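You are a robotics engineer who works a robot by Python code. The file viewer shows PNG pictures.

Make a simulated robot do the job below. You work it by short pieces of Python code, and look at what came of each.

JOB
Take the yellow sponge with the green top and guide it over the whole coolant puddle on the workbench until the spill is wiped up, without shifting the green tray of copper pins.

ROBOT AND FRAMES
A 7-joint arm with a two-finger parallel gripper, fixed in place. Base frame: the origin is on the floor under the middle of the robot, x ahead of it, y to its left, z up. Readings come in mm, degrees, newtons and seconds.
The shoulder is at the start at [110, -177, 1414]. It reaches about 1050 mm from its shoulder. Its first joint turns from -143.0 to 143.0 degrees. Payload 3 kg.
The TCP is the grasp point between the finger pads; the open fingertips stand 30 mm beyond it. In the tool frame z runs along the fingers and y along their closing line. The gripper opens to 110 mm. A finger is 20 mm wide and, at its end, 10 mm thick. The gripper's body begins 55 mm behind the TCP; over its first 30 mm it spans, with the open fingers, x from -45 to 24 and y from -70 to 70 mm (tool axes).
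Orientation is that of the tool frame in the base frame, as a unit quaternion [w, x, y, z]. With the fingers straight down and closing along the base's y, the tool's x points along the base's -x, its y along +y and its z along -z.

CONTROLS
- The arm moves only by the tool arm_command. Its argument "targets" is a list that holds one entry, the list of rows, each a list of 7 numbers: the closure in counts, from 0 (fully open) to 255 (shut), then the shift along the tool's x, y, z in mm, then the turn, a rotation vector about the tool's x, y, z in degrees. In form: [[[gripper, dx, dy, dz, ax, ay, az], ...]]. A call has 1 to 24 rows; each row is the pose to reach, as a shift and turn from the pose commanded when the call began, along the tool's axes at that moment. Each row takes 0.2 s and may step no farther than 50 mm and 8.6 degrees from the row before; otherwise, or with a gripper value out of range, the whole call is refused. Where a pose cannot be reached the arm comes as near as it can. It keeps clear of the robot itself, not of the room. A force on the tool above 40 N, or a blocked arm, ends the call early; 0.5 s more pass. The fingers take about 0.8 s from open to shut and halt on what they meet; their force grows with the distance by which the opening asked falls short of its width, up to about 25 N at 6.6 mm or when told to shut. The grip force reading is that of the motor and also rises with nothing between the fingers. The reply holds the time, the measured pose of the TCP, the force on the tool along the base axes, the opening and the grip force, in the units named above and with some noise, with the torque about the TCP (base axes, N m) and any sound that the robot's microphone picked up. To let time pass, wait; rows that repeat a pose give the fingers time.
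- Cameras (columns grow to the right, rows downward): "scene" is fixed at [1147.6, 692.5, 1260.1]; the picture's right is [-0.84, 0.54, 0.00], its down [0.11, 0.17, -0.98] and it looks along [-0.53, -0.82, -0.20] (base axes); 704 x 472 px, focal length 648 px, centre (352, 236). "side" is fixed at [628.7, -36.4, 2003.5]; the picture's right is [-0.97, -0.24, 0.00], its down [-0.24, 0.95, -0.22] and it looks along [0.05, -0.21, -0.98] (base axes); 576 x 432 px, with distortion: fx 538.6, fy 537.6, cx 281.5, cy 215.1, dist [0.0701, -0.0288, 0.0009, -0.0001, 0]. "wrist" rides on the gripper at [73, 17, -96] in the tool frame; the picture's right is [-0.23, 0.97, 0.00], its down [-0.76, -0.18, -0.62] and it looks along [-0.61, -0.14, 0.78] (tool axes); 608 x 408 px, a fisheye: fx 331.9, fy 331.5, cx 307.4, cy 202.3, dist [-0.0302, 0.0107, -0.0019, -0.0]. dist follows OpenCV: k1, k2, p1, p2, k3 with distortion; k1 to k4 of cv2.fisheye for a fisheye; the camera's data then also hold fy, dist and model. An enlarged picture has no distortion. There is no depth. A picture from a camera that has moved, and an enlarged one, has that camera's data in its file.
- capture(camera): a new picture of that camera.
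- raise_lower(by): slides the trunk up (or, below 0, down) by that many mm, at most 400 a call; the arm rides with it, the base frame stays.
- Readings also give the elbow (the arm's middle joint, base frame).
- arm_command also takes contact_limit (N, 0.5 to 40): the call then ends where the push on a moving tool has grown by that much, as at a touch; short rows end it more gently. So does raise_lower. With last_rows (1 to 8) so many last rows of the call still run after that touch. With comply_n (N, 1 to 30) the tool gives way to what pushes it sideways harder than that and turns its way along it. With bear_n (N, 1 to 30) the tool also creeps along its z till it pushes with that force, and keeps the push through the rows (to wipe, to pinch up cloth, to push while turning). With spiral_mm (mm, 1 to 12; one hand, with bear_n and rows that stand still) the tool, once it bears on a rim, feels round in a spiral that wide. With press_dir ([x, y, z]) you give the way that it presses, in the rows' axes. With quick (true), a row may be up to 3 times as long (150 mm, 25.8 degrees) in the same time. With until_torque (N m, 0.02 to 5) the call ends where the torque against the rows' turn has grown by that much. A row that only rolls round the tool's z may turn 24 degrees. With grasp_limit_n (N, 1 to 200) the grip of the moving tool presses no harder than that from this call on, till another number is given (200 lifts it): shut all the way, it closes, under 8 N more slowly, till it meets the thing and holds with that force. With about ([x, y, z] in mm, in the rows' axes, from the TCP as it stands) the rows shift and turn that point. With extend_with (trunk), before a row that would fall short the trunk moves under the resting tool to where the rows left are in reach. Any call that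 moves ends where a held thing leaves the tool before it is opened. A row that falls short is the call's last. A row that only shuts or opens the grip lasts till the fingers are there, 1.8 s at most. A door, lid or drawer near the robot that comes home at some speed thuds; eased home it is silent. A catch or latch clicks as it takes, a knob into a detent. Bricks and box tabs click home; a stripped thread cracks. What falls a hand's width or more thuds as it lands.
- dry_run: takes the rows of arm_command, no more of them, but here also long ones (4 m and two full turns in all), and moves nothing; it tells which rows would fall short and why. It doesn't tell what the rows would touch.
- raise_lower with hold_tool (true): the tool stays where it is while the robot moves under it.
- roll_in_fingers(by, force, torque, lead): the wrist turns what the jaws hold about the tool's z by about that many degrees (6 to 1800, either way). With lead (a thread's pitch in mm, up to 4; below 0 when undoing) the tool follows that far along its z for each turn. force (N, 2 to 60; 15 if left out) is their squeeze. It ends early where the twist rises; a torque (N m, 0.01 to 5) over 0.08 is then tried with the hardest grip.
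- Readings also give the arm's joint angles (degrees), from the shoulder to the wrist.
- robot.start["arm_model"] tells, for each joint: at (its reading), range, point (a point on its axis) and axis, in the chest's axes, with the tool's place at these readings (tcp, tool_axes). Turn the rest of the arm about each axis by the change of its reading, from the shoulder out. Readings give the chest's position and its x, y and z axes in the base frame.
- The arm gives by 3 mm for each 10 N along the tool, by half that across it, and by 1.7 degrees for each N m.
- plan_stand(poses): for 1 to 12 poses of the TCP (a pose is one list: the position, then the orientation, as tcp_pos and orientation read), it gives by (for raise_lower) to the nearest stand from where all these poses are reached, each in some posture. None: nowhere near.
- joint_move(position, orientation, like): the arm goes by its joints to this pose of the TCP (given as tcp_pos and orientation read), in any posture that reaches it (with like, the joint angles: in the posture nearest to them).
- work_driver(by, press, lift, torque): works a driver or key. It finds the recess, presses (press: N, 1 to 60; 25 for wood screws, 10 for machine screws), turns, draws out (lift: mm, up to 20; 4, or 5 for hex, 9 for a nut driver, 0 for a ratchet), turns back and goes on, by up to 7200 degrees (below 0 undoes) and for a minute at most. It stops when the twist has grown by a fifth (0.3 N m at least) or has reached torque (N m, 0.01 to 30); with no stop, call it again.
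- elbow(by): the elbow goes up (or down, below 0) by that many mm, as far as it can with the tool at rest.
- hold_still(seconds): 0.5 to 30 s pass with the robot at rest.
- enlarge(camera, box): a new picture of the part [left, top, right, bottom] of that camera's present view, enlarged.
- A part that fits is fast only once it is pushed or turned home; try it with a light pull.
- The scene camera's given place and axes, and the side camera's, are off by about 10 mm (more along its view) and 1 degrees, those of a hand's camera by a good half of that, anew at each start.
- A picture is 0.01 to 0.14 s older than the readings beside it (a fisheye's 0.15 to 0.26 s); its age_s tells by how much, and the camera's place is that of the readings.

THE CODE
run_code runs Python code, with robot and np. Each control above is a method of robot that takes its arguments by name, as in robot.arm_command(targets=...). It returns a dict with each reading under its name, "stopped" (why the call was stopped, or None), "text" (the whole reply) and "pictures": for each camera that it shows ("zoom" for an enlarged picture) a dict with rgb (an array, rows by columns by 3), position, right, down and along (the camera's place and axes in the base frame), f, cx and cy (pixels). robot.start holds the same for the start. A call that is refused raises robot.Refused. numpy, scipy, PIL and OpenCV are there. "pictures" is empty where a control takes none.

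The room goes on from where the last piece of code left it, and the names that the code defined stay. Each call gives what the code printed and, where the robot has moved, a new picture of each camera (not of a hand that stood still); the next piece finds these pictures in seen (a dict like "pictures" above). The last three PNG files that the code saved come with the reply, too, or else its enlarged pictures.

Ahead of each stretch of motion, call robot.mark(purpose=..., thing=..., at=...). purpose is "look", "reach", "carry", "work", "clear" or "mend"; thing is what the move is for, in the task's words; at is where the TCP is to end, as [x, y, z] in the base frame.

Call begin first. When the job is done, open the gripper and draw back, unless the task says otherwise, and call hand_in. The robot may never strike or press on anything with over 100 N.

Request:
begin()

```text
The code runs in /workdir/runs/start0.
time_s: 0.0
tcp_pos: [555.9, 306.8, 1130.5]
orientation: [-0.001, 0.002, 1.0, 0.0]
force: [-0.5, 0.0, -0.9]
wrist_torque: [0.03, 0.0, -0.02]
finger_gap: 110.2
grasp_force: 0.1
joint angles: [-15.8, 33.4, -20.7, 4.7, 7.4, -38.8, 60.2]
elbow: [444.7, 120.2, 1335.7]
trunk travel left (down, up): [-720.0, 170.0]
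chest position: [3.1, 0.5, 1327.7]
chest axes: [[1.0, -0.0002, -0.0019], [0.0002, 1.0, -0.0001], [0.0019, 0.0001, 1.0]]
at 0 s; pictures: scene, wrist, side
```

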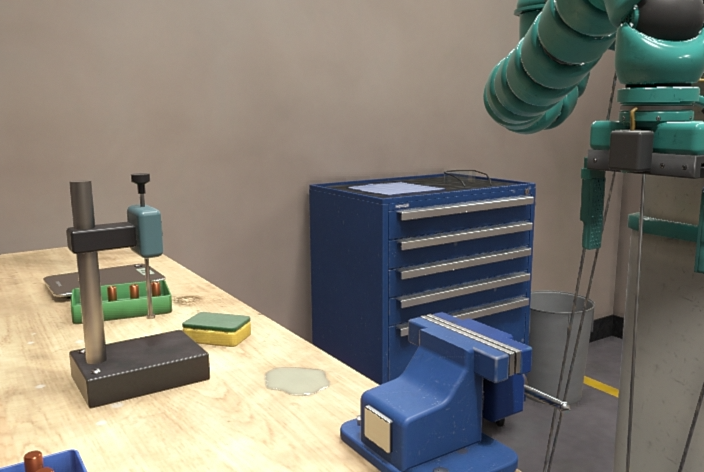

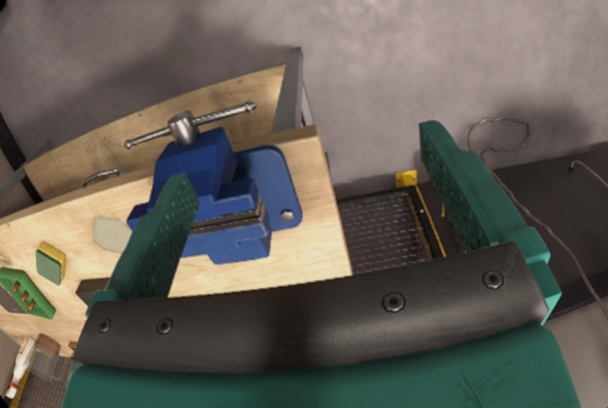

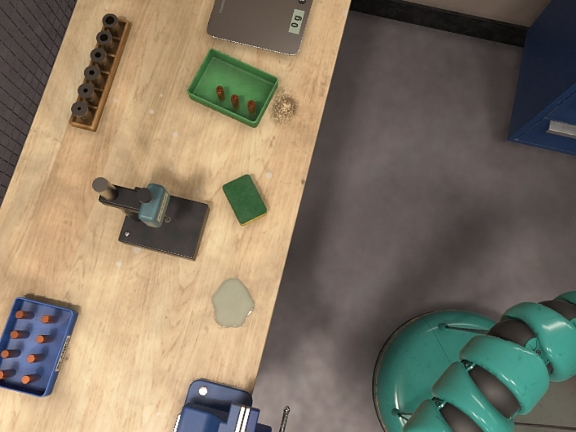

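```python
import numpy as np, cv2
from PIL import Image
print(robot.start.keys())
for k,v in robot.start.items():
    if k not in ('pictures','text'): print(k,v)
for c,p in robot.start['pictures'].items():
    print(c,{k:v for k,v in p.items() if k!='rgb'})
z1=robot.enlarge(camera='side',box=[190,160,310,250])
z2=robot.enlarge(camera='side',box=[180,260,300,350])
z3=robot.enlarge(camera='scene',box=[170,290,350,410])
for z in (z1,z2,z3):
    print({k:(v if k!='rgb' else v.shape) for k,v in z['pictures']['zoom'].items()})
```

```text
dict_keys(['stopped', 'text', 'time_s', 'tcp_pos', 'orientation', 'force', 'wrist_torque', 'finger_gap', 'grasp_force', 'joint angles', 'elbow', 'trunk travel left (down, up)', 'chest position', 'chest axes', 'pictures', 'arm_model'])
stopped None
time_s 0.0
tcp_pos [555.9, 306.8, 1130.5]
orientation [-0.001, 0.002, 1.0, 0.0]
force [-0.5, 0.0, -0.9]
wrist_torque [0.03, 0.0, -0.02]
finger_gap 110.2
grasp_force 0.1
joint angles [-15.8, 33.4, -20.7, 4.7, 7.4, -38.8, 60.2]
elbow [444.7, 120.2, 1335.7]
trunk travel left (down, up) [-720.0, 170.0]
chest position [3.1, 0.5, 1327.7]
chest axes [[1.0, -0.0002, -0.0019], [0.0002, 1.0, -0.0001], [0.0019, 0.0001, 1.0]]
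arm_model {'at': [-15.84, 33.37, -20.72, 4.74, 7.43, -38.78, 60.2], 'range': [[-141.0, 141.0], [-24.0, 37.0], [-36.0, 36.0], [-17.0, 37.0], [-164.0, 164.0], [-39.0, 39.0], [-172.0, 172.0]], 'point': [[107.3, -177.4, 85.3], [199.7, -151.2, -79.7], [312.8, -95.2, -57.3], [443.5, 119.1, 8.5], [472.5, 169.7, 37.5], [550.9, 306.3, -0.7], [551.0, 306.3, -60.7]], 'axis': [[0.0019, 0.0001, -1.0], [0.819, -2.886, 0.0012], [0.3416, 0.0961, -1.9683], [3.3252, -2.1729, 0.471], [0.4447, 0.777, 0.4455], [2.6024, -1.4925, 0.0058], [0.0027, 0.0008, -1.0]], 'slides': [False, False, False, False, False, False, False], 'tcp': [551.4, 306.5, -195.7], 'tool_axes': [[-1.0, 0.0007, -0.0027], [0.0007, 1.0, 0.0008], [0.0027, 0.0008, -1.0]]}
scene {'position': array([1147.6,  692.5, 1260.1]), 'right': array([-0.8414,  0.5404,  0.    ]), 'down': array([ 0.1083,  0.1687, -0.9797]), 'along': array([-0.5294, -0.8243, -0.2005]), 'f': 648.4, 'cx': 352.0, 'cy': 236.0, 'age_s': 0.112}
wrist {'position': array([ 482.3,  324.7, 1226.2]), 'right': array([ 2.285e-01,  9.735e-01, -5.000e-04]), 'down': array([ 0.7624, -0.1786,  0.6219]), 'along': array([ 0.6053, -0.1425, -0.7831]), 'f': 331.9, 'cx': 307.4, 'cy': 202.3, 'fy': 331.5, 'dist': array([-0.0302,  0.0107, -0.0019, -0.    ]), 'model': 'fisheye', 'age_s': 0.182}
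side {'position': array([ 628.7,  -36.4, 2003.5]), 'right': array([-0.9699, -0.2435,  0.    ]), 'down': array([-0.2375,  0.9462, -0.2197]), 'along': array([ 0.0535, -0.213 , -0.9756]), 'f': 538.6, 'cx': 281.5, 'cy': 215.1, 'fy': 537.6, 'dist': array([ 0.0701, -0.0288,  0.0009, -0.0001,  0.    ]), 'model': 'radial', 'age_s': 0.121}
{'position': array([ 628.7,  -36.4, 2003.5]), 'right': array([-0.9699, -0.2435,  0.    ]), 'down': array([-0.2375,  0.9462, -0.2197]), 'along': array([ 0.0535, -0.213 , -0.9756]), 'f': 2590.2, 'cx': 438.9, 'cy': 266.1, 'age_s': 0.121, 'rgb': (435, 576, 3)}
{'position': array([ 628.7,  -36.4, 2003.5]), 'right': array([-0.9699, -0.2435,  0.    ]), 'down': array([-0.2375,  0.9462, -0.2197]), 'along': array([ 0.0535, -0.213 , -0.9756]), 'f': 2593.7, 'cx': 487.0, 'cy': -214.3, 'age_s': 0.121, 'rgb': (435, 576, 3)}
{'position': array([1147.6,  692.5, 1260.1]), 'right': array([-0.8414,  0.5404,  0.    ]), 'down': array([ 0.1083,  0.1687, -0.9797]), 'along': array([-0.5294, -0.8243, -0.2005]), 'f': 2536.0, 'cx': 711.8, 'cy': -209.9, 'age_s': 0.112, 'rgb': (472, 704, 3)}
at 0 s; pictures: 002_zoom.png, 003_zoom.png, 004_zoom.png
```

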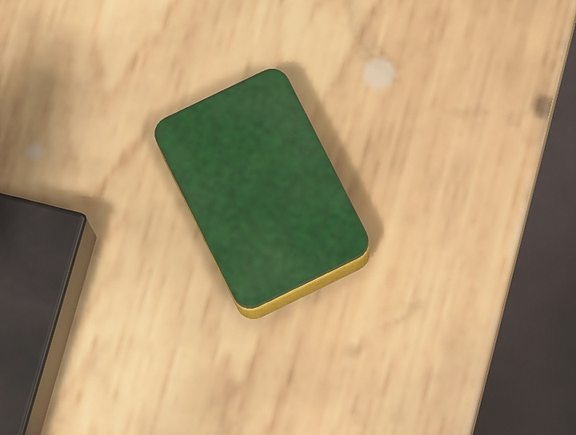

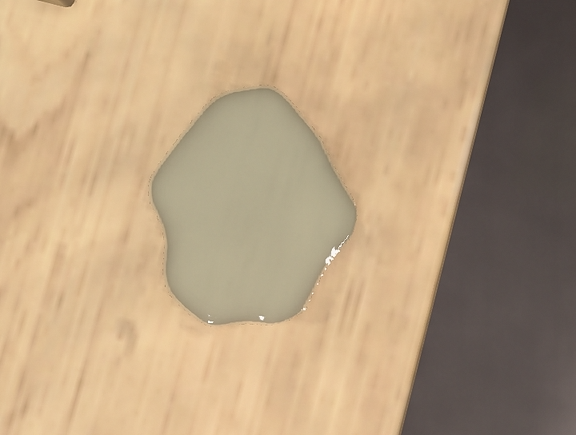

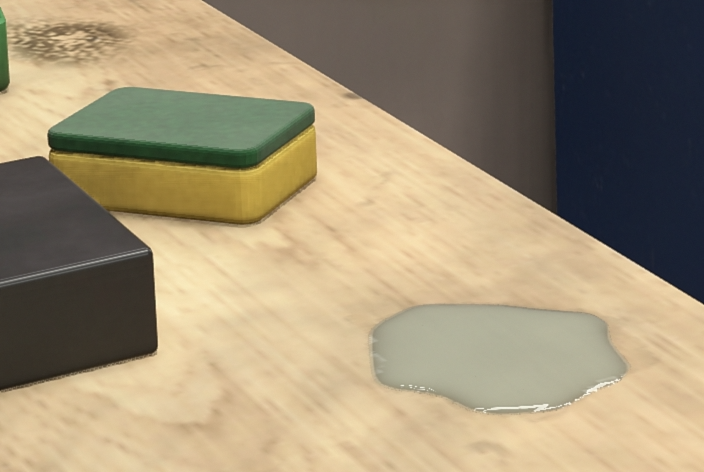

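```python
def ray(p,u,v):
    x=(u-p['cx'])/p['f']; y=(v-p['cy'])/p.get('fy',p['f'])
    if 'dist' in p:
        K=np.array([[p['f'],0,p['cx']],[0,p['fy'],p['cy']],[0,0,1]])
        pt=np.array([[[u,v]]],float)
        if p['model']=='fisheye': q=cv2.fisheye.undistortPoints(pt,K,np.array(p['dist'],float))
        else: q=cv2.undistortPoints(pt,K,np.array(p['dist'],float))
        x,y=q[0,0]
    d=x*p['right']+y*p['down']+p['along']
    return np.array(p['position'],float),d/np.linalg.norm(d)
def tri(*rs):
    A=np.zeros((3,3));b=np.zeros(3)
    for o,d in rs:
        M=np.eye(3)-np.outer(d,d);A+=M;b+=M@o
    X=np.linalg.solve(A,b)
    return X,[round(float(np.linalg.norm(np.cross(X-o,d))),1) for o,d in rs]
def onz(p,u,v,z):
    o,d=ray(p,u,v); return o+d*(z-o[2])/d[2]
def proj(p,X):
    X=np.array(X,float)-p['position']
    q=np.array([X@p['right'],X@p['down'],X@p['along']])
    if 'dist' in p:
        K=np.array([[p['f'],0,p['cx']],[0,p['fy'],p['cy']],[0,0,1]])
        if p['model']=='fisheye': r,_=cv2.fisheye.projectPoints(q.reshape(1,1,3),np.zeros(3),np.zeros(3),K,np.array(p['dist'],float))
        else: r,_=cv2.projectPoints(q.reshape(1,1,3),np.zeros(3),np.zeros(3),K,np.array(p['dist'],float))
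        return r[0,0]
    return np.array([p['cx']+p['f']*q[0]/q[2],p['cy']+p['f']*q[1]/q[2]])
np.set_printoptions(precision=1,suppress=True)
Z1,Z2,Z3=[z['pictures']['zoom'] for z in (z1,z2,z3)]
for n,a,b in [('A',(150,123),(40,133)),('B',(282,62),(119,85)),('C',(374,251),(322,103)),('D',(243,316),(250,154)),('knot',(541,106),(350,96))]:
    print(n,tri(ray(Z1,*a),ray(Z3,*b)))
print('pud',tri(ray(Z2,250,210),ray(Z3,497,355)))
z4=robot.enlarge(camera='side',box=[70,150,230,270])
z5=robot.enlarge(camera='scene',box=[20,160,320,420])
z6=robot.enlarge(camera='wrist',box=[0,190,160,330])
Z4,Z5,Z6=[z['pictures']['zoom'] for z in (z4,z5,z6)]
```

```text
A (array([ 832.8, -310.1,  904.8]), [5.0, 5.0])
B (array([ 783.5, -351.2,  905.8]), [5.1, 5.1])
C (array([ 720.9, -277. ,  907.5]), [3.5, 3.5])
D (array([ 769.9, -236.1,  906. ]), [4.7, 4.7])
knot (array([ 666.9, -367.7,  875.5]), [3.5, 3.5])
pud (array([745.1, -77.2, 872.6]), [1.1, 1.1])
at 0 s; pictures: 005_zoom.png, 006_zoom.png, 007_zoom.png
```

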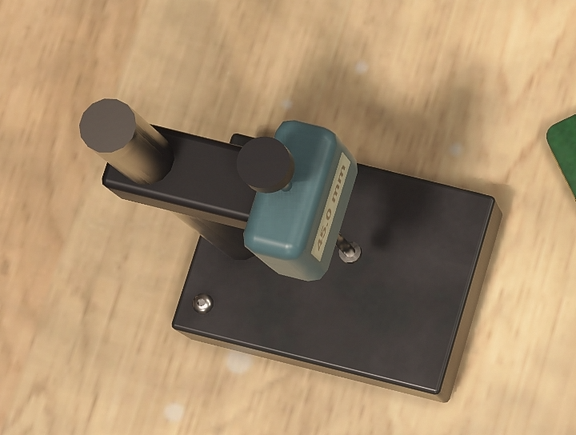

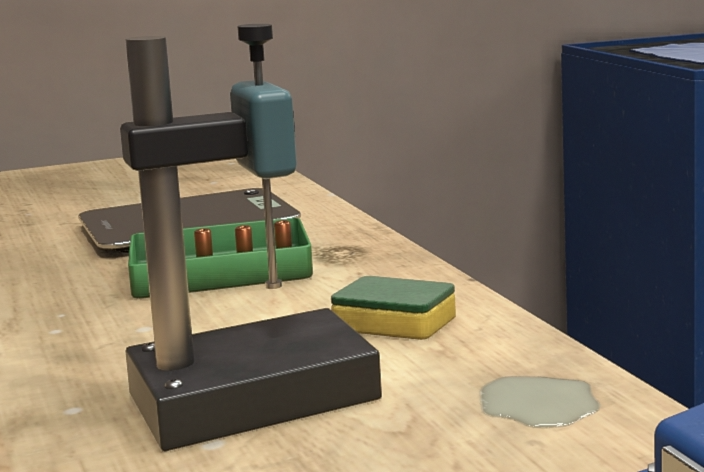

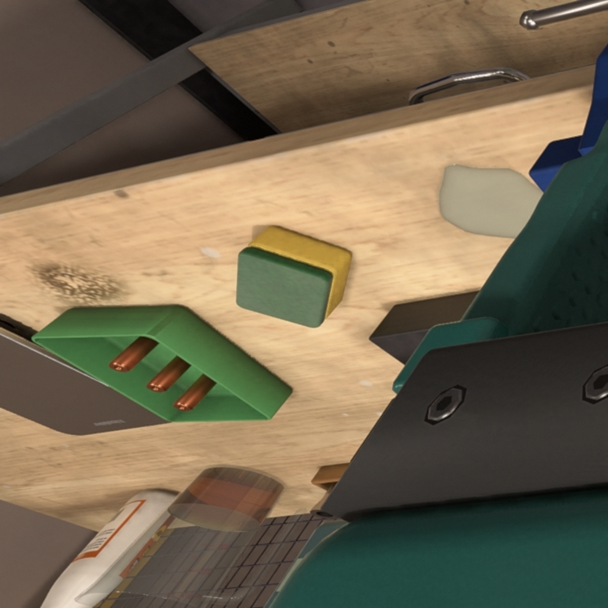

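```python
P=robot.start['pictures']
print('knob',tri(ray(Z4,265,163),ray(Z5,255,26)))
print('col',tri(ray(Z4,107,126),ray(Z5,146,39)))
print('base c1',tri(ray(Z4,495,197),ray(Z5,328,309)))
print('base c2',tri(ray(Z4,440,394),ray(Z5,380,350)))
print('base c3',tri(ray(Z4,172,328),ray(Z5,160,400)))
for n,a,b,c in [('A',(150,123),(40,133),(236,306)),('B',(282,62),(119,85),(239,246)),('C',(374,251),(322,103),(332,276)),('D',(243,316),(250,154),(322,329)),('knot',(541,106),(350,96),(122,193))]:
    print(n,tri(ray(Z1,*a),ray(Z3,*b),ray(Z6,*c)),tri(ray(Z1,*a),ray(Z6,*c)))
pud=[(265,88),(290,100),(325,155),(356,210),(345,240),(305,308),(285,321),(240,321),(210,323),(180,303),(167,278),(166,235),(152,190),(160,168),(210,105),(235,92)]
PUD=np.array([onz(Z2,*p,873) for p in pud]);print(PUD)
print('edge',onz(Z2,508,0,873),onz(Z2,403,434,873))
print('tray',[onz(P['side'],*p,905) for p in [(188,92),(256,124),(278,79),(211,49)]])
print('vise',[onz(P['side'],*p,885) for p in [(192,379),(250,394)]])
z7=robot.enlarge(camera='side',box=[160,340,310,432])
z8=robot.enlarge(camera='scene',box=[330,290,590,472])
Z7,Z8=[z['pictures']['zoom'] for z in (z7,z8)]
```

```text
knob (array([ 905.8, -201.6, 1162.5]), [8.8, 8.8])
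col (array([ 982.7, -201.4, 1157. ]), [9.4, 9.4])
base c1 (array([ 847.4, -262.2,  910.9]), [5.0, 5.0])
base c2 (array([ 845.3, -144.2,  912.9]), [4.4, 4.4])
base c3 (array([1006.4, -143.9,  909.5]), [6.2, 6.2])
A (array([ 814. , -329.8,  903.8]), [25.7, 17.8, 36.8]) (array([ 798.1, -313.1,  924.7]), [28.1, 28.1])
B (array([ 772. , -363.7,  881.6]), [12.7, 22.8, 26.3]) (array([ 771.1, -367.6,  858.5]), [15.1, 15.1])
C (array([ 740.8, -254. ,  913.8]), [30.8, 6.7, 35.1]) (array([ 746.6, -260.9,  903.1]), [32.4, 32.4])
D (array([ 777.9, -226.9,  929.8]), [15.4, 17.7, 21.9]) (array([ 770.4, -219.2,  955.5]), [12.4, 12.4])
knot (array([ 666.5, -368. ,  876.9]), [3.6, 3.8, 2.0]) (array([ 664.1, -364.2,  881. ]), [0.4, 0.4])
[[ 751.6 -128.9  873. ]
 [ 739.7 -126.5  873. ]
 [ 718.8 -107.2  873. ]
 [ 699.8  -87.7  873. ]
 [ 701.2  -74.2  873. ]
 [ 710.4  -42.4  873. ]
 [ 717.3  -35.   873. ]
 [ 735.9  -30.3  873. ]
 [ 748.1  -26.4  873. ]
 [ 762.8  -31.4  873. ]
 [ 771.   -40.1  873. ]
 [ 776.4  -57.5  873. ]
 [ 787.4  -74.5  873. ]
 [ 786.6  -84.4  873. ]
 [ 772.8 -115.9  873. ]
 [ 763.8 -124.   873. ]]
edge [ 658.3 -192.   873. ] [656.7  -2.  873. ]
tray [array([ 955.2, -495.2,  905. ]), array([ 792. , -459.6,  905. ]), array([ 771.6, -573.7,  905. ]), array([ 934.1, -607.1,  905. ])]
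vise [array([780.6,  85. , 885. ]), array([662.2,  84.6, 885. ])]
at 0 s; pictures: 008_zoom.png, 009_zoom.png
```

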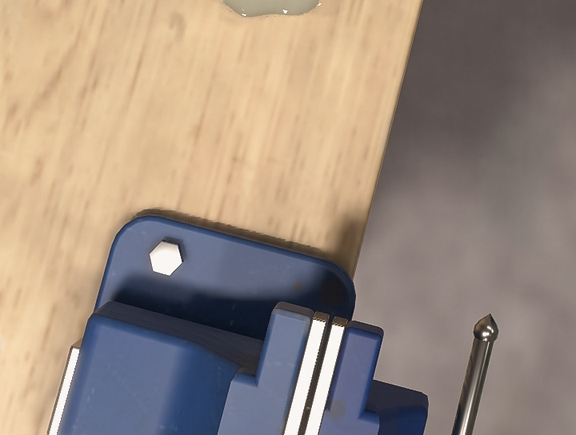

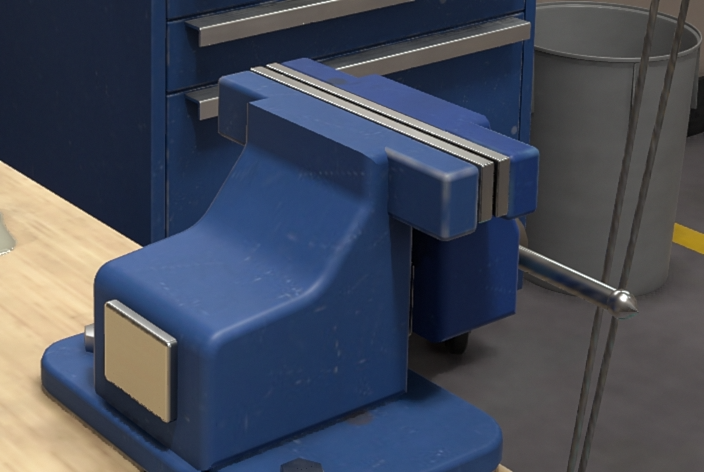

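```python
from scipy.spatial.transform import Rotation as Rot, Slerp
print('vise jaw',tri(ray(Z7,329,315),ray(Z8,264,66)))
for n,a,b,c in [('A',(150,123),(40,133),(322,329)),('B',(282,62),(119,85),(236,306)),('C',(374,251),(322,103),(240,244)),('D',(243,316),(250,154),(334,273))]:
    print(n,tri(ray(Z1,*a),ray(Z3,*b),ray(Z6,*c)),tri(ray(Z1,*a),ray(Z6,*c)))
def Rq(q): return Rot.from_quat([q[1],q[2],q[3],q[0]])
def qR(R): q=R.as_quat(); return [float(q[3]),float(q[0]),float(q[1]),float(q[2])]
R0=Rq([0,0,1,0])
def Ryaw(a): return Rot.from_euler('z',a,degrees=True)*R0
poses=[[777,-294,914]+qR(Ryaw(-50)),[777,-294,1000]+qR(Ryaw(-50)),[744,-170,914]+qR(Ryaw(0)),[730,0,914]+qR(Ryaw(0)),[760,0,914]+qR(Ryaw(0))]
print(robot.plan_stand(poses=poses)['text'])
z9=robot.enlarge(camera='scene',box=[480,0,704,280])
```

```text
vise jaw (array([ 658.4,   94.3, 1002.4]), [3.4, 3.4])
A (array([ 833.4, -309.1,  906.5]), [5.8, 4.5, 1.7]) (array([ 829.5, -305.4,  910. ]), [2.7, 2.7])
B (array([ 783.8, -350.7,  907.9]), [5.7, 4.9, 2.0]) (array([ 779.7, -346.1,  912.6]), [2.1, 2.1])
C (array([ 720.2, -277.8,  906.8]), [3.2, 4.0, 1.2]) (array([ 717.8, -275.2,  908. ]), [0.1, 0.1])
D (array([ 769.8, -236.1,  905.3]), [4.5, 4.9, 0.6]) (array([ 766.8, -233.2,  906.6]), [1.4, 1.4])
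by: -200.0
at 0 s; pictures: scene, wrist, side, 011_zoom.png
```

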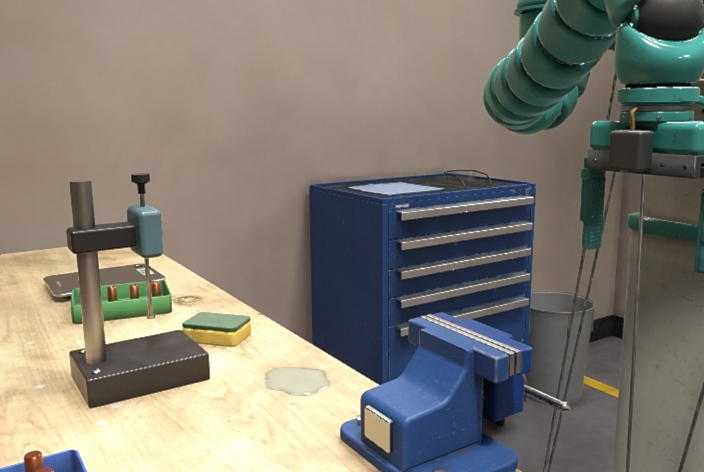

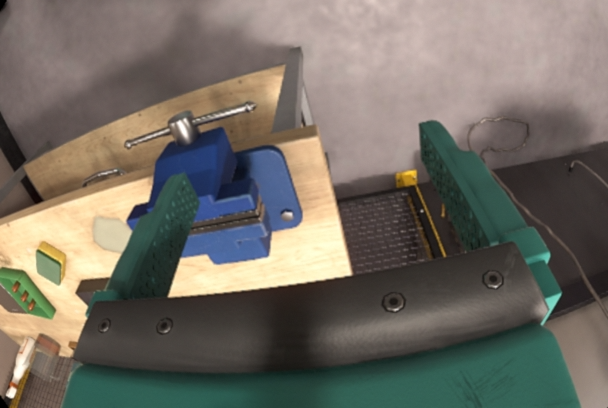

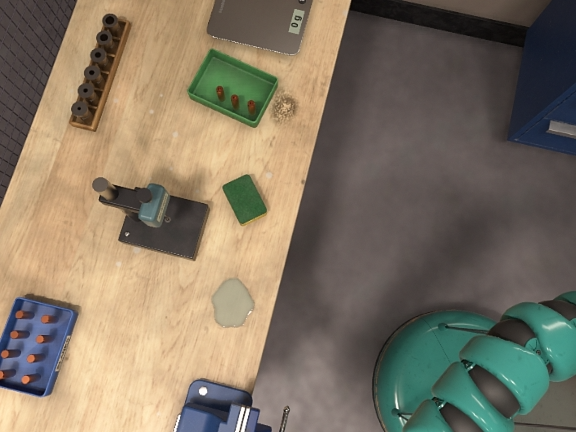

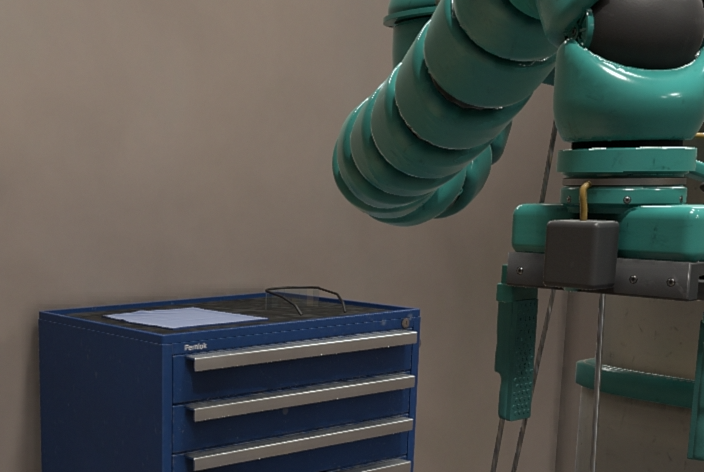

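```python
AM=robot.start['arm_model']
from scipy.optimize import least_squares
def fk(q):
    R=np.eye(3);t=np.zeros(3);pts=[]
    for i in range(7):
        p=np.array(AM['point'][i]);a=np.array(AM['axis'][i])
        pts.append(R@p+t)
        Ri=Rot.from_rotvec(a*np.radians(q[i]-AM['at'][i])).as_matrix()
        t=R@(p-Ri@p)+t;R=R@Ri
    return R@np.array(AM['tcp'])+t,R@np.array(AM['tool_axes']).T,np.array(pts)
CH=np.array(robot.start['chest position']);RG=np.array(AM['range'])
def ik(p,R,dz,q0):
    def f(q):
        x,M,_=fk(q)
        return np.r_[x+CH+[0,0,dz]-p,300*Rot.from_matrix(M@R.as_matrix().T).as_rotvec(),0.5*((q-RG.mean(1))/(RG[:,1]-RG.mean(1)))**3]
    s=least_squares(f,np.clip(q0,RG[:,0]+.01,RG[:,1]-.01),bounds=(RG[:,0],RG[:,1]))
    return s.x,np.linalg.norm(s.fun[:6])
for dz in (0,-150,-200,-250,-300):
    print(dz)
    for p,a in [([777,-294,1130],-50),([777,-294,1000],-50),([777,-294,914],-50),([744,-170,914],0),([730,0,914],0)]:
        q,e=ik(np.array(p),Ryaw(a),dz,np.array(AM['at']))
        print('  ',p,q,round(e,1),(fk(q)[2]+CH+[0,0,dz])[[2,3,4]].round().tolist())
def rows_to(p0,R0_,pts):
    out=[]
    for g,p,R in pts:
        out.append([float(g)]+[float(v) for v in R0_.inv().apply(np.array(p,float)-p0)]+[float(v) for v in (R0_.inv()*R).as_rotvec(degrees=True)])
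    return out
cp=np.array(robot.start['tcp_pos']);cR=Rq(robot.start['orientation'])
tgt=np.array([776,-293,1130.])
N=18
pts=[]
for i in range(1,N+1):
    s=i/N
    pts.append((40*s,cp+(tgt-cp)*s,Ryaw(-50*s)))
print(robot.dry_run(targets=[rows_to(cp,cR,pts)])['text'])
```

```text
0
   [777, -294, 1130] [ 14.9  34.2  -2.1   1.5   0.9 -36.2  39.5] 0.0 [[328.0, -211.0, 1276.0], [568.0, -255.0, 1364.0], [629.0, -267.0, 1385.0]]
   [777, -294, 1000] [ 15.8  30.2  -2.9   0.9   0.  -31.4  40. ] 0.0 [[330.0, -215.0, 1250.0], [584.0, -260.0, 1285.0], [648.0, -271.0, 1290.0]]
   [777, -294, 914] [ 16.   25.7  -3.1   4.6  -1.4 -31.9  39.9] 0.0 [[327.0, -215.0, 1220.0], [582.0, -259.0, 1195.0], [646.0, -271.0, 1201.0]]
   [744, -170, 914] [ 19.1  28.5 -13.5  -2.2  -2.1 -25.7   8.2] 0.0 [[328.0, -228.0, 1238.0], [584.0, -193.0, 1253.0], [647.0, -184.0, 1238.0]]
   [730, 0, 914] [ -1.8  28.3  -9.2  -1.6  -1.6 -26.3  20.4] 0.0 [[331.0, -147.0, 1237.0], [575.0, -58.0, 1248.0], [635.0, -36.0, 1235.0]]
-150
   [777, -294, 1130] [ 11.5  37.    0.3   3.   -0.3 -39.   37.9] 52.7 [[324.0, -197.0, 1143.0], [548.0, -245.0, 1266.0], [601.0, -256.0, 1302.0]]
   [777, -294, 1000] [ 15.2  34.5  -2.3   2.1   1.1 -37.4  39.6] 0.0 [[327.0, -212.0, 1128.0], [566.0, -256.0, 1220.0], [625.0, -266.0, 1245.0]]
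   [777, -294, 914] [ 14.9  32.5  -2.2   0.4   0.6 -33.1  39.5] 0.0 [[330.0, -212.0, 1115.0], [577.0, -257.0, 1181.0], [640.0, -269.0, 1192.0]]
   [744, -170, 914] [ 24.5  34.9 -17.   -3.3   8.2 -29.7   8.5] 0.0 [[318.0, -246.0, 1130.0], [558.0, -198.0, 1216.0], [623.0, -188.0, 1215.0]]
   [730, 0, 914] [  5.3  34.4 -14.1  -2.8   6.3 -30.2  22.3] 0.0 [[330.0, -174.0, 1127.0], [554.0, -72.0, 1211.0], [614.0, -48.0, 1212.0]]
-200
   [777, -294, 1130] [  9.3  37.    1.5   4.1  -1.7 -39.   36.9] 92.7 [[325.0, -189.0, 1093.0], [548.0, -239.0, 1216.0], [599.0, -251.0, 1256.0]]
   [777, -294, 1000] [ 16.1  35.9  -2.8   2.5   1.9 -39.   40.1] 7.4 [[324.0, -215.0, 1087.0], [556.0, -256.0, 1196.0], [613.0, -265.0, 1227.0]]
   [777, -294, 914] [ 14.8  33.9  -2.    1.1   0.8 -35.3  39.4] 0.0 [[329.0, -211.0, 1074.0], [570.0, -255.0, 1157.0], [632.0, -267.0, 1175.0]]
   [744, -170, 914] [-19.6  35.5  14.8  -1.1  -8.2 -33.3 -10.4] 0.0 [[307.0, -83.0, 1084.0], [543.0, -133.0, 1179.0], [606.0, -145.0, 1190.0]]
   [730, 0, 914] [-29.3  35.3  10.9  -1.3  -6.  -33.2   7.3] 0.0 [[288.0, -50.0, 1083.0], [528.0, -26.0, 1180.0], [591.0, -18.0, 1191.0]]
-250
   [777, -294, 1130] [  7.2  37.    2.6   5.3  -3.3 -39.   35.8] 132.2 [[325.0, -181.0, 1043.0], [548.0, -233.0, 1166.0], [595.0, -244.0, 1209.0]]
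   [777, -294, 1000] [ 13.4  37.   -0.9   2.4   0.8 -39.   38.8] 29.5 [[324.0, -204.0, 1043.0], [548.0, -249.0, 1166.0], [603.0, -260.0, 1199.0]]
   [777, -294, 914] [ 15.4  34.7  -2.4   2.7   1.3 -38.4  39.8] 0.0 [[327.0, -213.0, 1029.0], [565.0, -256.0, 1123.0], [623.0, -266.0, 1151.0]]
   [744, -170, 914] [ 32.9  37.  -21.2   1.2  14.9 -36.7  12.8] 0.0 [[302.0, -273.0, 1043.0], [536.0, -217.0, 1142.0], [596.0, -204.0, 1164.0]]
   [730, 0, 914] [  9.6  37.  -16.   -0.1  11.5 -35.8  24.2] 0.0 [[325.0, -190.0, 1043.0], [537.0, -87.0, 1152.0], [594.0, -61.0, 1172.0]]
-300
   [777, -294, 1130] [  4.6  37.    3.8   6.6  -5.8 -39.   34.3] 170.8 [[325.0, -171.0, 993.0], [548.0, -223.0, 1115.0], [591.0, -234.0, 1163.0]]
   [777, -294, 1000] [ 10.6  37.    0.8   3.4  -0.8 -39.   37.4] 68.7 [[325.0, -193.0, 993.0], [548.0, -242.0, 1116.0], [600.0, -254.0, 1153.0]]
   [777, -294, 914] [ 16.2  36.5  -2.8   2.2   2.1 -39.   40.1] 11.6 [[323.0, -215.0, 990.0], [551.0, -255.0, 1107.0], [608.0, -265.0, 1138.0]]
   [744, -170, 914] [ 28.8  37.  -17.9   2.7  14.2 -39.   11.8] 19.1 [[309.0, -259.0, 993.0], [542.0, -216.0, 1099.0], [598.0, -205.0, 1129.0]]
   [730, 0, 914] [  6.8  37.  -13.6   2.2  10.9 -39.   23.9] 12.4 [[325.0, -179.0, 993.0], [540.0, -86.0, 1106.0], [593.0, -63.0, 1136.0]]
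would fall short: row 7, 8, 9, 10 (row 7: joint 3, 6 at its end (1 is at the shoulder); short by 10.0 mm and 1.0 degrees; another posture of the arm reaches the last pose; with extend_with the robot looks for a place from which the rows are in reach)
at 0 s; pictures: scene, wrist, side
```

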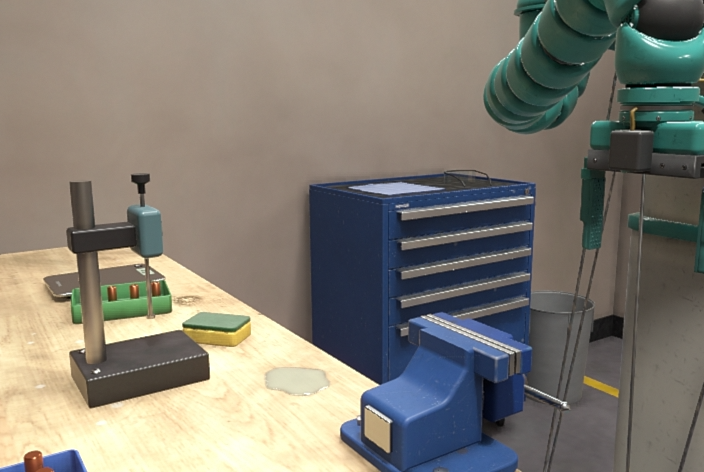

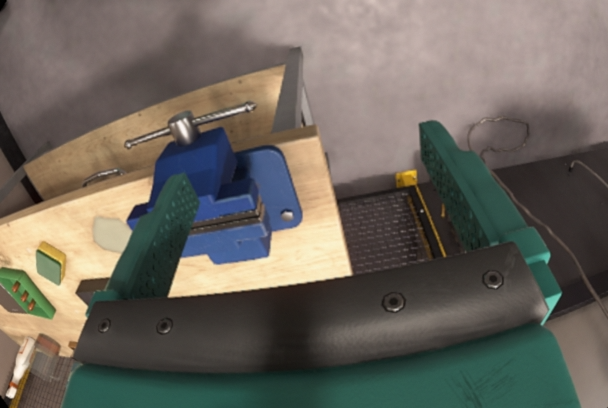

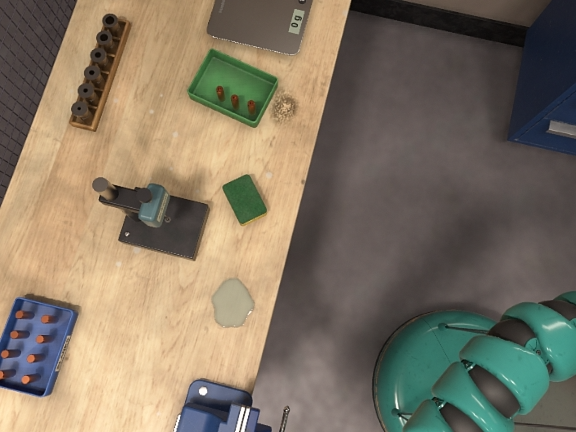

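```python
def bez(Ps,s):
    Ps=[np.array(p,float) for p in Ps]
    while len(Ps)>1: Ps=[a+(b-a)*s for a,b in zip(Ps,Ps[1:])]
    return Ps[0]
def ease(N,k=3):
    w=np.minimum(1,np.minimum(np.arange(1,N+1),np.arange(N,0,-1))/(k+.5)); return np.cumsum(w)/w.sum()
def path(Ps,N,k=3):
    ss=np.linspace(0,1,400);X=np.array([bez(Ps,s) for s in ss]);L=np.r_[0,np.cumsum(np.linalg.norm(np.diff(X,axis=0),axis=1))]
    e=ease(N,k)
    return [(f,bez(Ps,np.interp(f*L[-1],L,ss))) for f in e]
pp=path([cp,[720,90,1110],[765,-160,1070],[775,-292,1000]],20)
app=[(40*f,p,Ryaw(-50*f)) for f,p in pp]
print(np.array([p for f,p in pp]))
print(robot.dry_run(targets=[rows_to(cp,cR,app)])['text'])
more=app[1::2]+[(40,[775,-292,955],Ryaw(-50)),(40,[775,-292,910],Ryaw(-50)),(40,[770,-285,965],Ryaw(-50)),(40,[735,-190,950],Ryaw(0)),(40,[730,-175,905],Ryaw(0)),(40,[730,-90,905],Ryaw(0)),(40,[730,-10,905],Ryaw(0)),(40,[760,-10,905],Ryaw(0)),(40,[760,-175,905],Ryaw(0)),(40,[760,-175,965],Ryaw(0))]
print(robot.dry_run(targets=[rows_to(cp,cR,more)])['text'])
```

```text
[[ 562.4  298.1 1129.7]
 [ 575.1  280.6 1127.9]
 [ 593.4  253.7 1125.1]
 [ 613.5  221.7 1121.6]
 [ 632.5  189.  1117.7]
 [ 650.3  155.7 1113.4]
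 [ 666.8  121.8 1108.7]
 [ 682.2   87.4 1103.6]
 [ 696.4   52.5 1097.9]
 [ 709.4   17.4 1091.8]
 [ 721.3  -18.1 1085.1]
 [ 732.   -53.9 1077.7]
 [ 741.6  -89.7 1069.5]
 [ 750.1 -125.7 1060.5]
 [ 757.5 -161.6 1050.5]
 [ 763.7 -197.4 1039.3]
 [ 768.9 -232.9 1026.6]
 [ 772.4 -262.8 1014.2]
 [ 774.2 -282.4 1005. ]
 [ 775.  -292.  1000. ]]
every row is in reach
every row is in reach
at 0 s; pictures: scene, wrist, side
```

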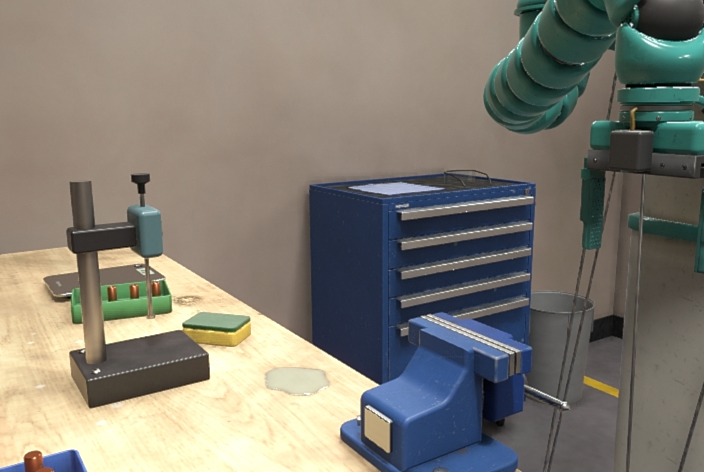

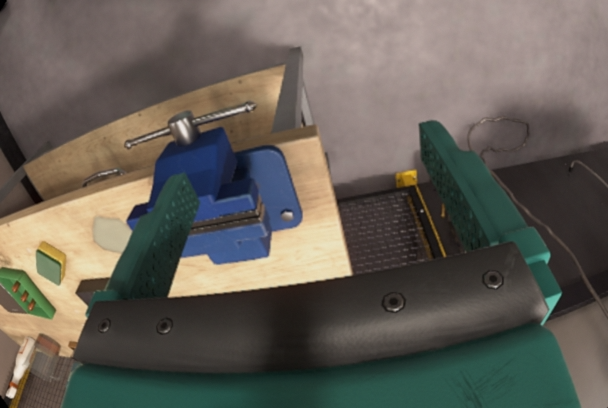

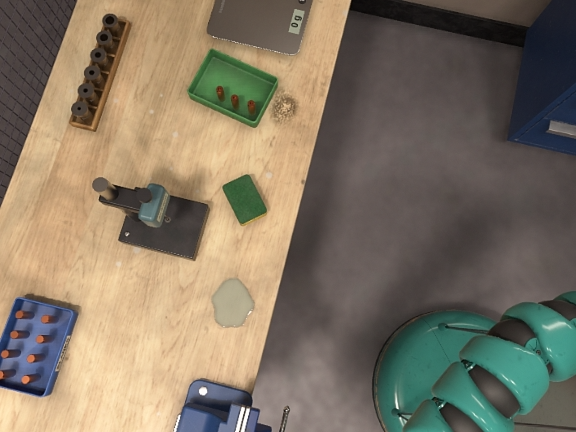

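```python
def go(pts,**kw):
    global cp,cR,last
    r=robot.arm_command(targets=[rows_to(cp,cR,pts)],**kw)
    last=r
    print(r['text'])
    if r['stopped'] is None and 'bear_n' not in kw:
        cp=np.array(pts[-1][1],float);cR=pts[-1][2]
    else:
        cp=np.array(r['tcp_pos']);cR=Rq(r['orientation'])
    return r
pp=path([cp,[720,90,1110],[765,-170,1075],[775,-292,985]],20)
app=[(35*f,p,Ryaw(-50*f)) for f,p in pp]
robot.mark(purpose='reach',thing='yellow sponge with the green top',at=[775,-292,914])
r=go(app)
```

```text
time_s: 5.5
tcp_pos: [776.5, -290.2, 986.9]
orientation: [0.002, 0.423, 0.906, 0.001]
force: [0.3, -0.1, 0.1]
wrist_torque: [0.03, -0.03, 0.0]
finger_gap: 94.0
grasp_force: 0.1
joint angles: [36.5, 31.4, -18.4, -0.3, 2.5, -30.7, 50.4]
elbow: [556.3, -289.9, 1264.7]
joints allow a turn about the tool's z of: [130.0, -220.0]
trunk travel left (down, up): [-720.0, 170.0]
chest position: [3.9, -2.5, 1328.6]
chest axes: [[1.0, 0.0, -0.0024], [0.0, 1.0, 0.0019], [0.0024, -0.0019, 1.0]]
at 6 s; pictures: scene, wrist, side
```

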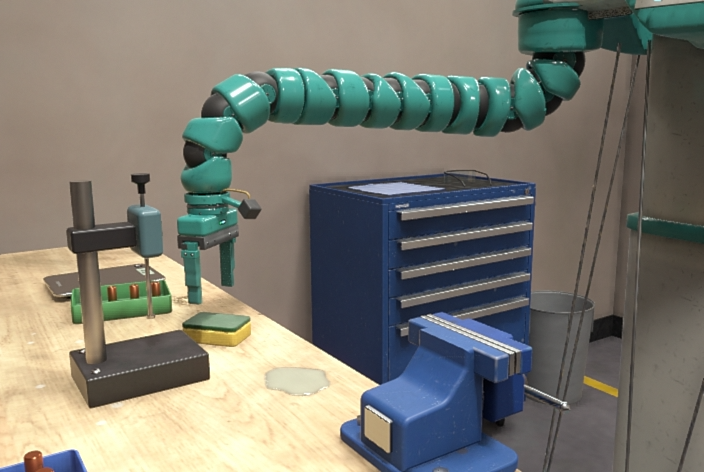

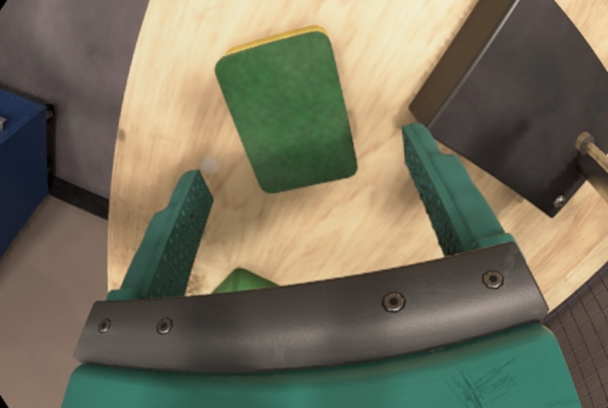

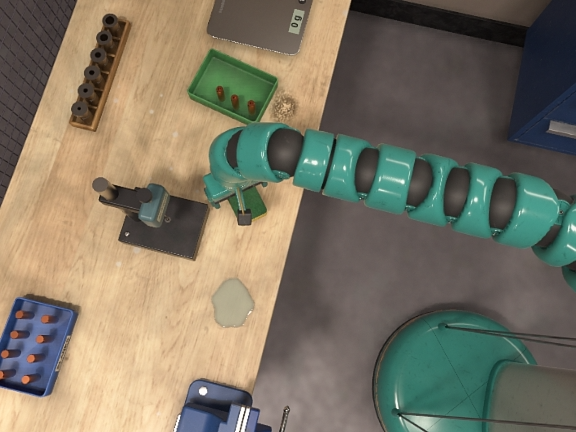

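```python
W1=seen['wrist']
za=robot.enlarge(camera='wrist',box=[160,0,460,220])['pictures']['zoom']
zb=robot.enlarge(camera='scene',box=[150,250,300,360])['pictures']['zoom']
def green_contour(p):
    hsv=cv2.cvtColor(p['rgb'],cv2.COLOR_RGB2HSV)
    m=((hsv[...,0]>38)&(hsv[...,0]<72)&(hsv[...,1]>60)).astype(np.uint8)
    m=cv2.morphologyEx(m,cv2.MORPH_OPEN,np.ones((5,5)))
    cs,_=cv2.findContours(m,cv2.RETR_EXTERNAL,cv2.CHAIN_APPROX_NONE)
    return max(cs,key=cv2.contourArea)[:,0]
c=green_contour(za)
for z in (900,905,910,915):
    X=np.array([onz(za,*p,z) for p in c]); print(z,cv2.minAreaRect(X[:,:2].astype(np.float32)))
c=green_contour(Z1)
X=np.array([onz(Z1,*p,906) for p in c]); print('side',cv2.minAreaRect(X[:,:2].astype(np.float32)))
Rm=Rq(r['orientation']);pm=np.array(r['tcp_pos'])
for s in (1,-1):
  for xx in (10,-10):
    T=pm+Rm.apply([xx,s*47,30]); print(s,xx,T,proj(za,T),proj(zb,T), proj(zb,pm+Rm.apply([xx,s*57,30])))
```

```text
900 ((769.4962768554688, -299.669677734375), (66.80277252197266, 98.23960876464844), 41.064598083496094)
905 ((768.7051391601562, -297.5316162109375), (64.9614486694336, 95.53182983398438), 41.0645751953125)
910 ((767.9142456054688, -295.39349365234375), (63.120121002197266, 92.823974609375), 41.064598083496094)
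915 ((767.1233520507812, -293.2554626464844), (61.27883529663086, 90.11618041992188), 41.06456756591797)
side ((773.1831665039062, -291.6120300292969), (63.74106216430664, 93.9512939453125), 40.684940338134766)
1 10 [ 806.2 -252.4  957. ] [473.8 362.2] [287.8 214.1] [273.9 221.8]
1 -10 [ 819.1 -267.7  957.1] [475.7 428.8] [239.5 209.1] [225.3 216.7]
-1 10 [ 734.2 -312.7  956.7] [127.7 434.6] [406.5 148. ] [418.  141.5]
-1 -10 [ 747.  -328.   956.8] [155.9 489.9] [361.4 143.8] [373.2 137.4]
at 6 s; pictures: 020_zoom.png, 021_zoom.png
```

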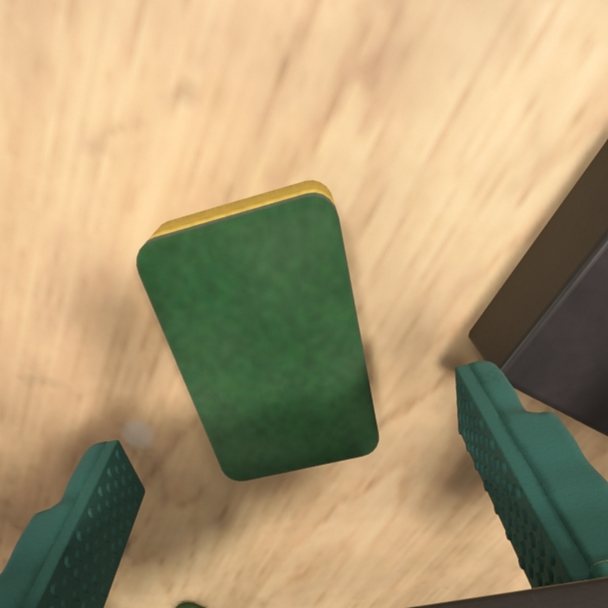

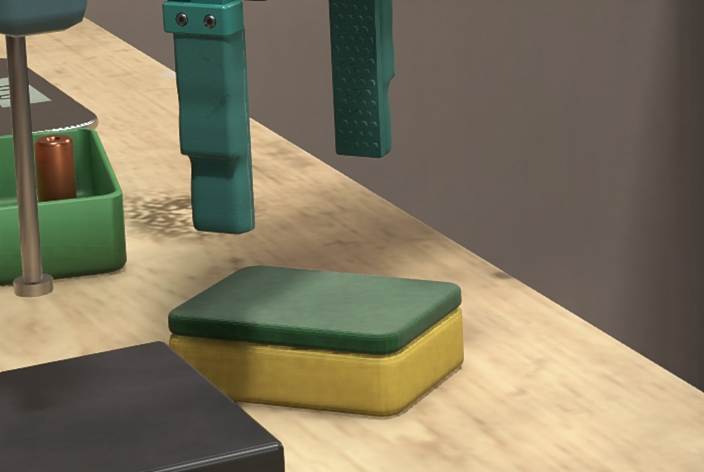

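```python
G=np.array([771,-294,915.]);GY=-49.2
robot.mark(purpose='reach',thing='yellow sponge with the green top',at=G.tolist())
p0=cp.copy()
pts=[(35+15*f,np.r_[p0[:2]+(G[:2]-p0[:2])*min(1,2*f),p0[2]+(G[2]-p0[2])*f],Ryaw(GY)) for f in ease(7,2)]
pts+=[(255,G,Ryaw(GY))]
r=go(pts,grasp_limit_n=20)
zc=robot.enlarge(camera='scene',box=[150,260,300,370])['pictures']['zoom']
```

```text
time_s: 9.7
tcp_pos: [772.6, -293.2, 917.2]
orientation: [0.0, 0.415, 0.91, 0.0]
force: [-0.8, 1.0, 1.8]
wrist_torque: [0.02, -0.01, 0.02]
finger_gap: 29.6
grasp_force: 13.8
joint angles: [32.5, 29.3, -15.5, -0.8, -1.2, -28.2, 47.5]
elbow: [559.9, -285.1, 1216.5]
joints allow a turn about the tool's z of: [140.0, -210.0]
trunk travel left (down, up): [-720.0, 170.0]
chest position: [3.6, -2.4, 1328.7]
chest axes: [[1.0, 0.0, -0.0022], [0.0, 1.0, 0.0019], [0.0022, -0.0019, 1.0]]
at 10 s; pictures: scene, wrist, side, 023_zoom.png
```

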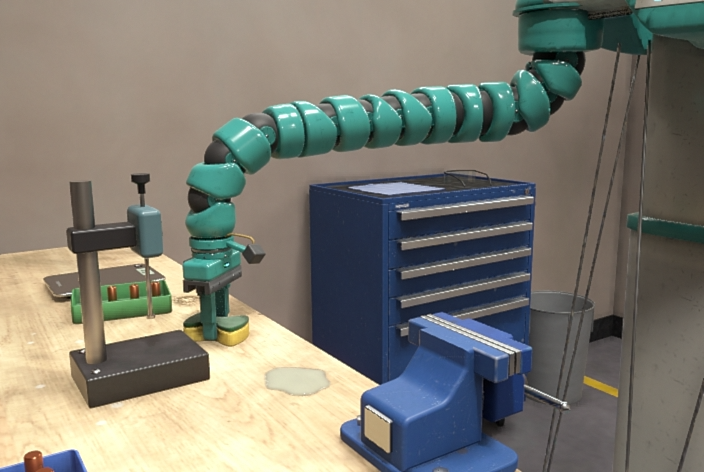

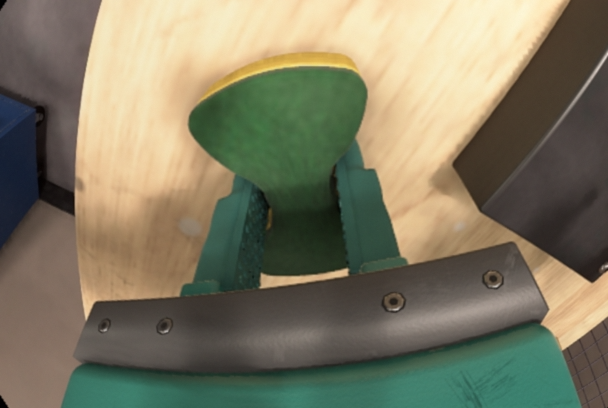

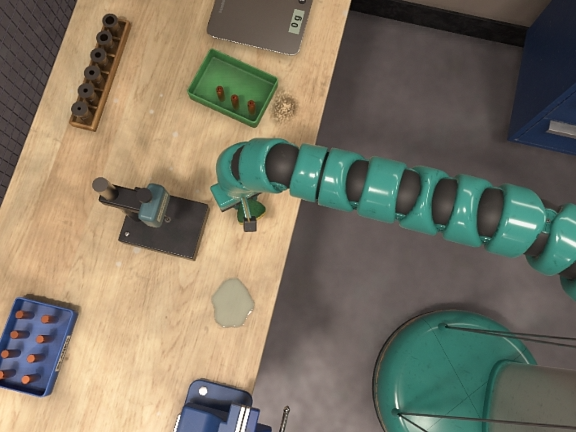

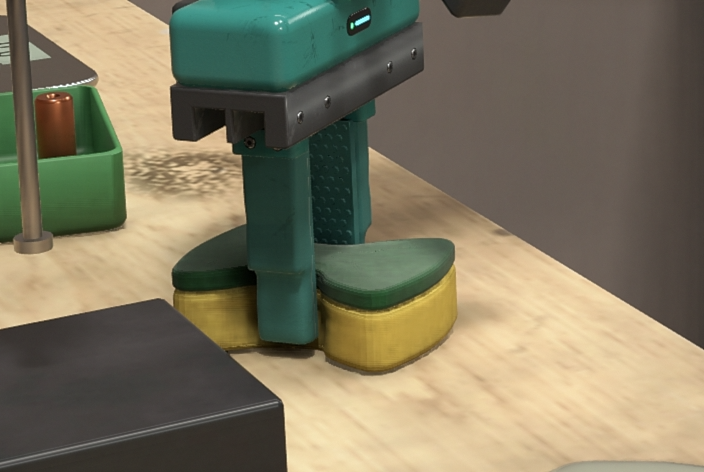

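```python
GR=157
S=np.array([723,-172,918.])
robot.mark(purpose='carry',thing='yellow sponge with the green top',at=S.tolist())
pp=path([cp,cp+[0,0,45],S+[0,0,45],S],12,2)
def sm(t): t=np.clip(t,0,1); return t*t*(3-2*t)
pts=[(GR,cp.copy(),cR)]+[(GR,p,Ryaw(GY*(1-sm((i+1)/12)))) for i,(f,p) in enumerate(pp)]
r=go(pts)
zc=robot.enlarge(camera='scene',box=[200,290,350,400])['pictures']['zoom']
```

```text
time_s: 13.6
tcp_pos: [723.5, -171.6, 919.4]
orientation: [0.002, -0.001, 1.0, 0.001]
force: [0.3, 0.4, 0.2]
wrist_torque: [0.01, 0.01, -0.05]
finger_gap: 44.4
grasp_force: 6.5
joint angles: [47.6, 31.2, -32.8, -3.0, 3.1, -26.4, 17.3]
elbow: [527.2, -227.6, 1235.5]
joints allow a turn about the tool's z of: [160.0, -180.0]
trunk travel left (down, up): [-720.0, 170.0]
chest position: [3.7, -2.2, 1328.7]
chest axes: [[1.0, 0.0, -0.0022], [0.0, 1.0, 0.0017], [0.0022, -0.0017, 1.0]]
at 14 s; pictures: scene, wrist, side, 026_zoom.png
```

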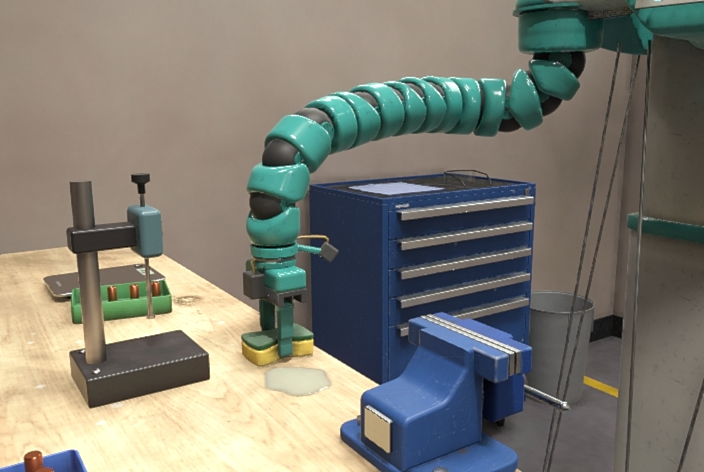

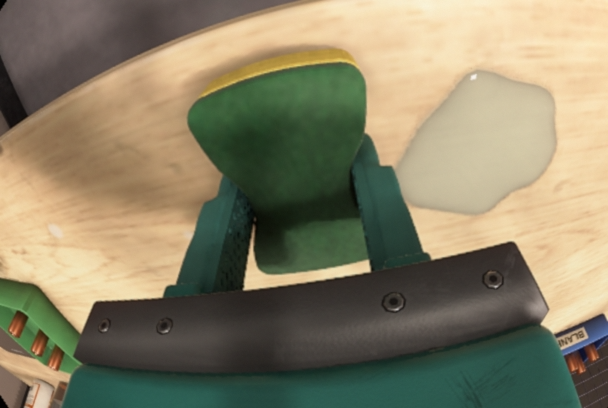

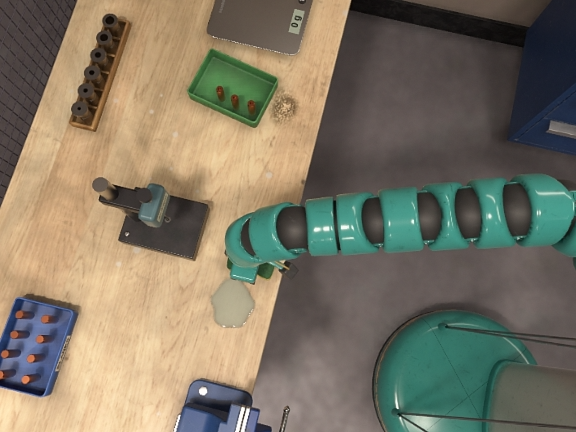

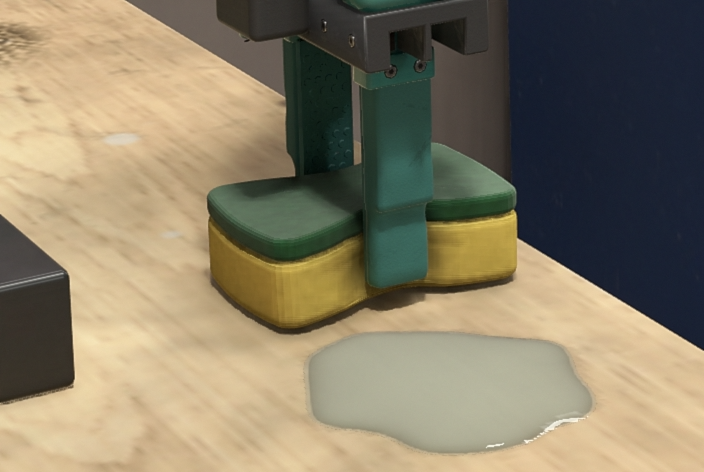

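```python
W2=seen['wrist']
print(np.array([onz(W2,*p,878) for p in [(472,70),(400,170),(410,203),(478,213),(530,185),(557,140),(552,95)]]))
E=np.array([725,-8,915.])
pts=[(GR,S+[0,0,-2],Ryaw(0)),(GR,S+[0,0,-3],Ryaw(0))]
s0=S+[0,0,-3]
pts+=[(GR,s0+(E-s0)*f,Ryaw(0)) for f in ease(22,2)]
d=robot.dry_run(targets=[rows_to(cp,cR,pts)])['text'];print(d)
if 'every row' in d:
    robot.mark(purpose='work',thing='coolant puddle',at=E.tolist())
    r=go(pts,bear_n=4)
    zc=robot.enlarge(camera='scene',box=[230,310,380,420])['pictures']['zoom']
```

```text
[[ 699.2  -89.3  878. ]
 [ 746.9 -128.4  878. ]
 [ 769.7 -124.   878. ]
 [ 787.7  -80.7  878. ]
 [ 773.9  -45.1  878. ]
 [ 744.4  -30.1  878. ]
 [ 715.8  -39.2  878. ]]
every row is in reach
time_s: 18.9
tcp_pos: [724.0, -6.5, 915.1]
orientation: [0.001, -0.001, 1.0, -0.001]
force: [0.5, -3.5, 2.1]
wrist_torque: [-0.08, -0.01, -0.02]
finger_gap: 44.4
grasp_force: 7.1
joint angles: [24.0, 29.2, -26.7, -1.1, -2.2, -27.9, 29.5]
elbow: [541.2, -106.9, 1218.5]
joints allow a turn about the tool's z of: [150.0, -200.0]
trunk travel left (down, up): [-720.0, 170.0]
chest position: [2.2, -1.4, 1328.0]
chest axes: [[1.0, 0.0, -0.0021], [0.0, 1.0, 0.0013], [0.0021, -0.0013, 1.0]]
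at 19 s; pictures: scene, wrist, side, 030_zoom.png
```

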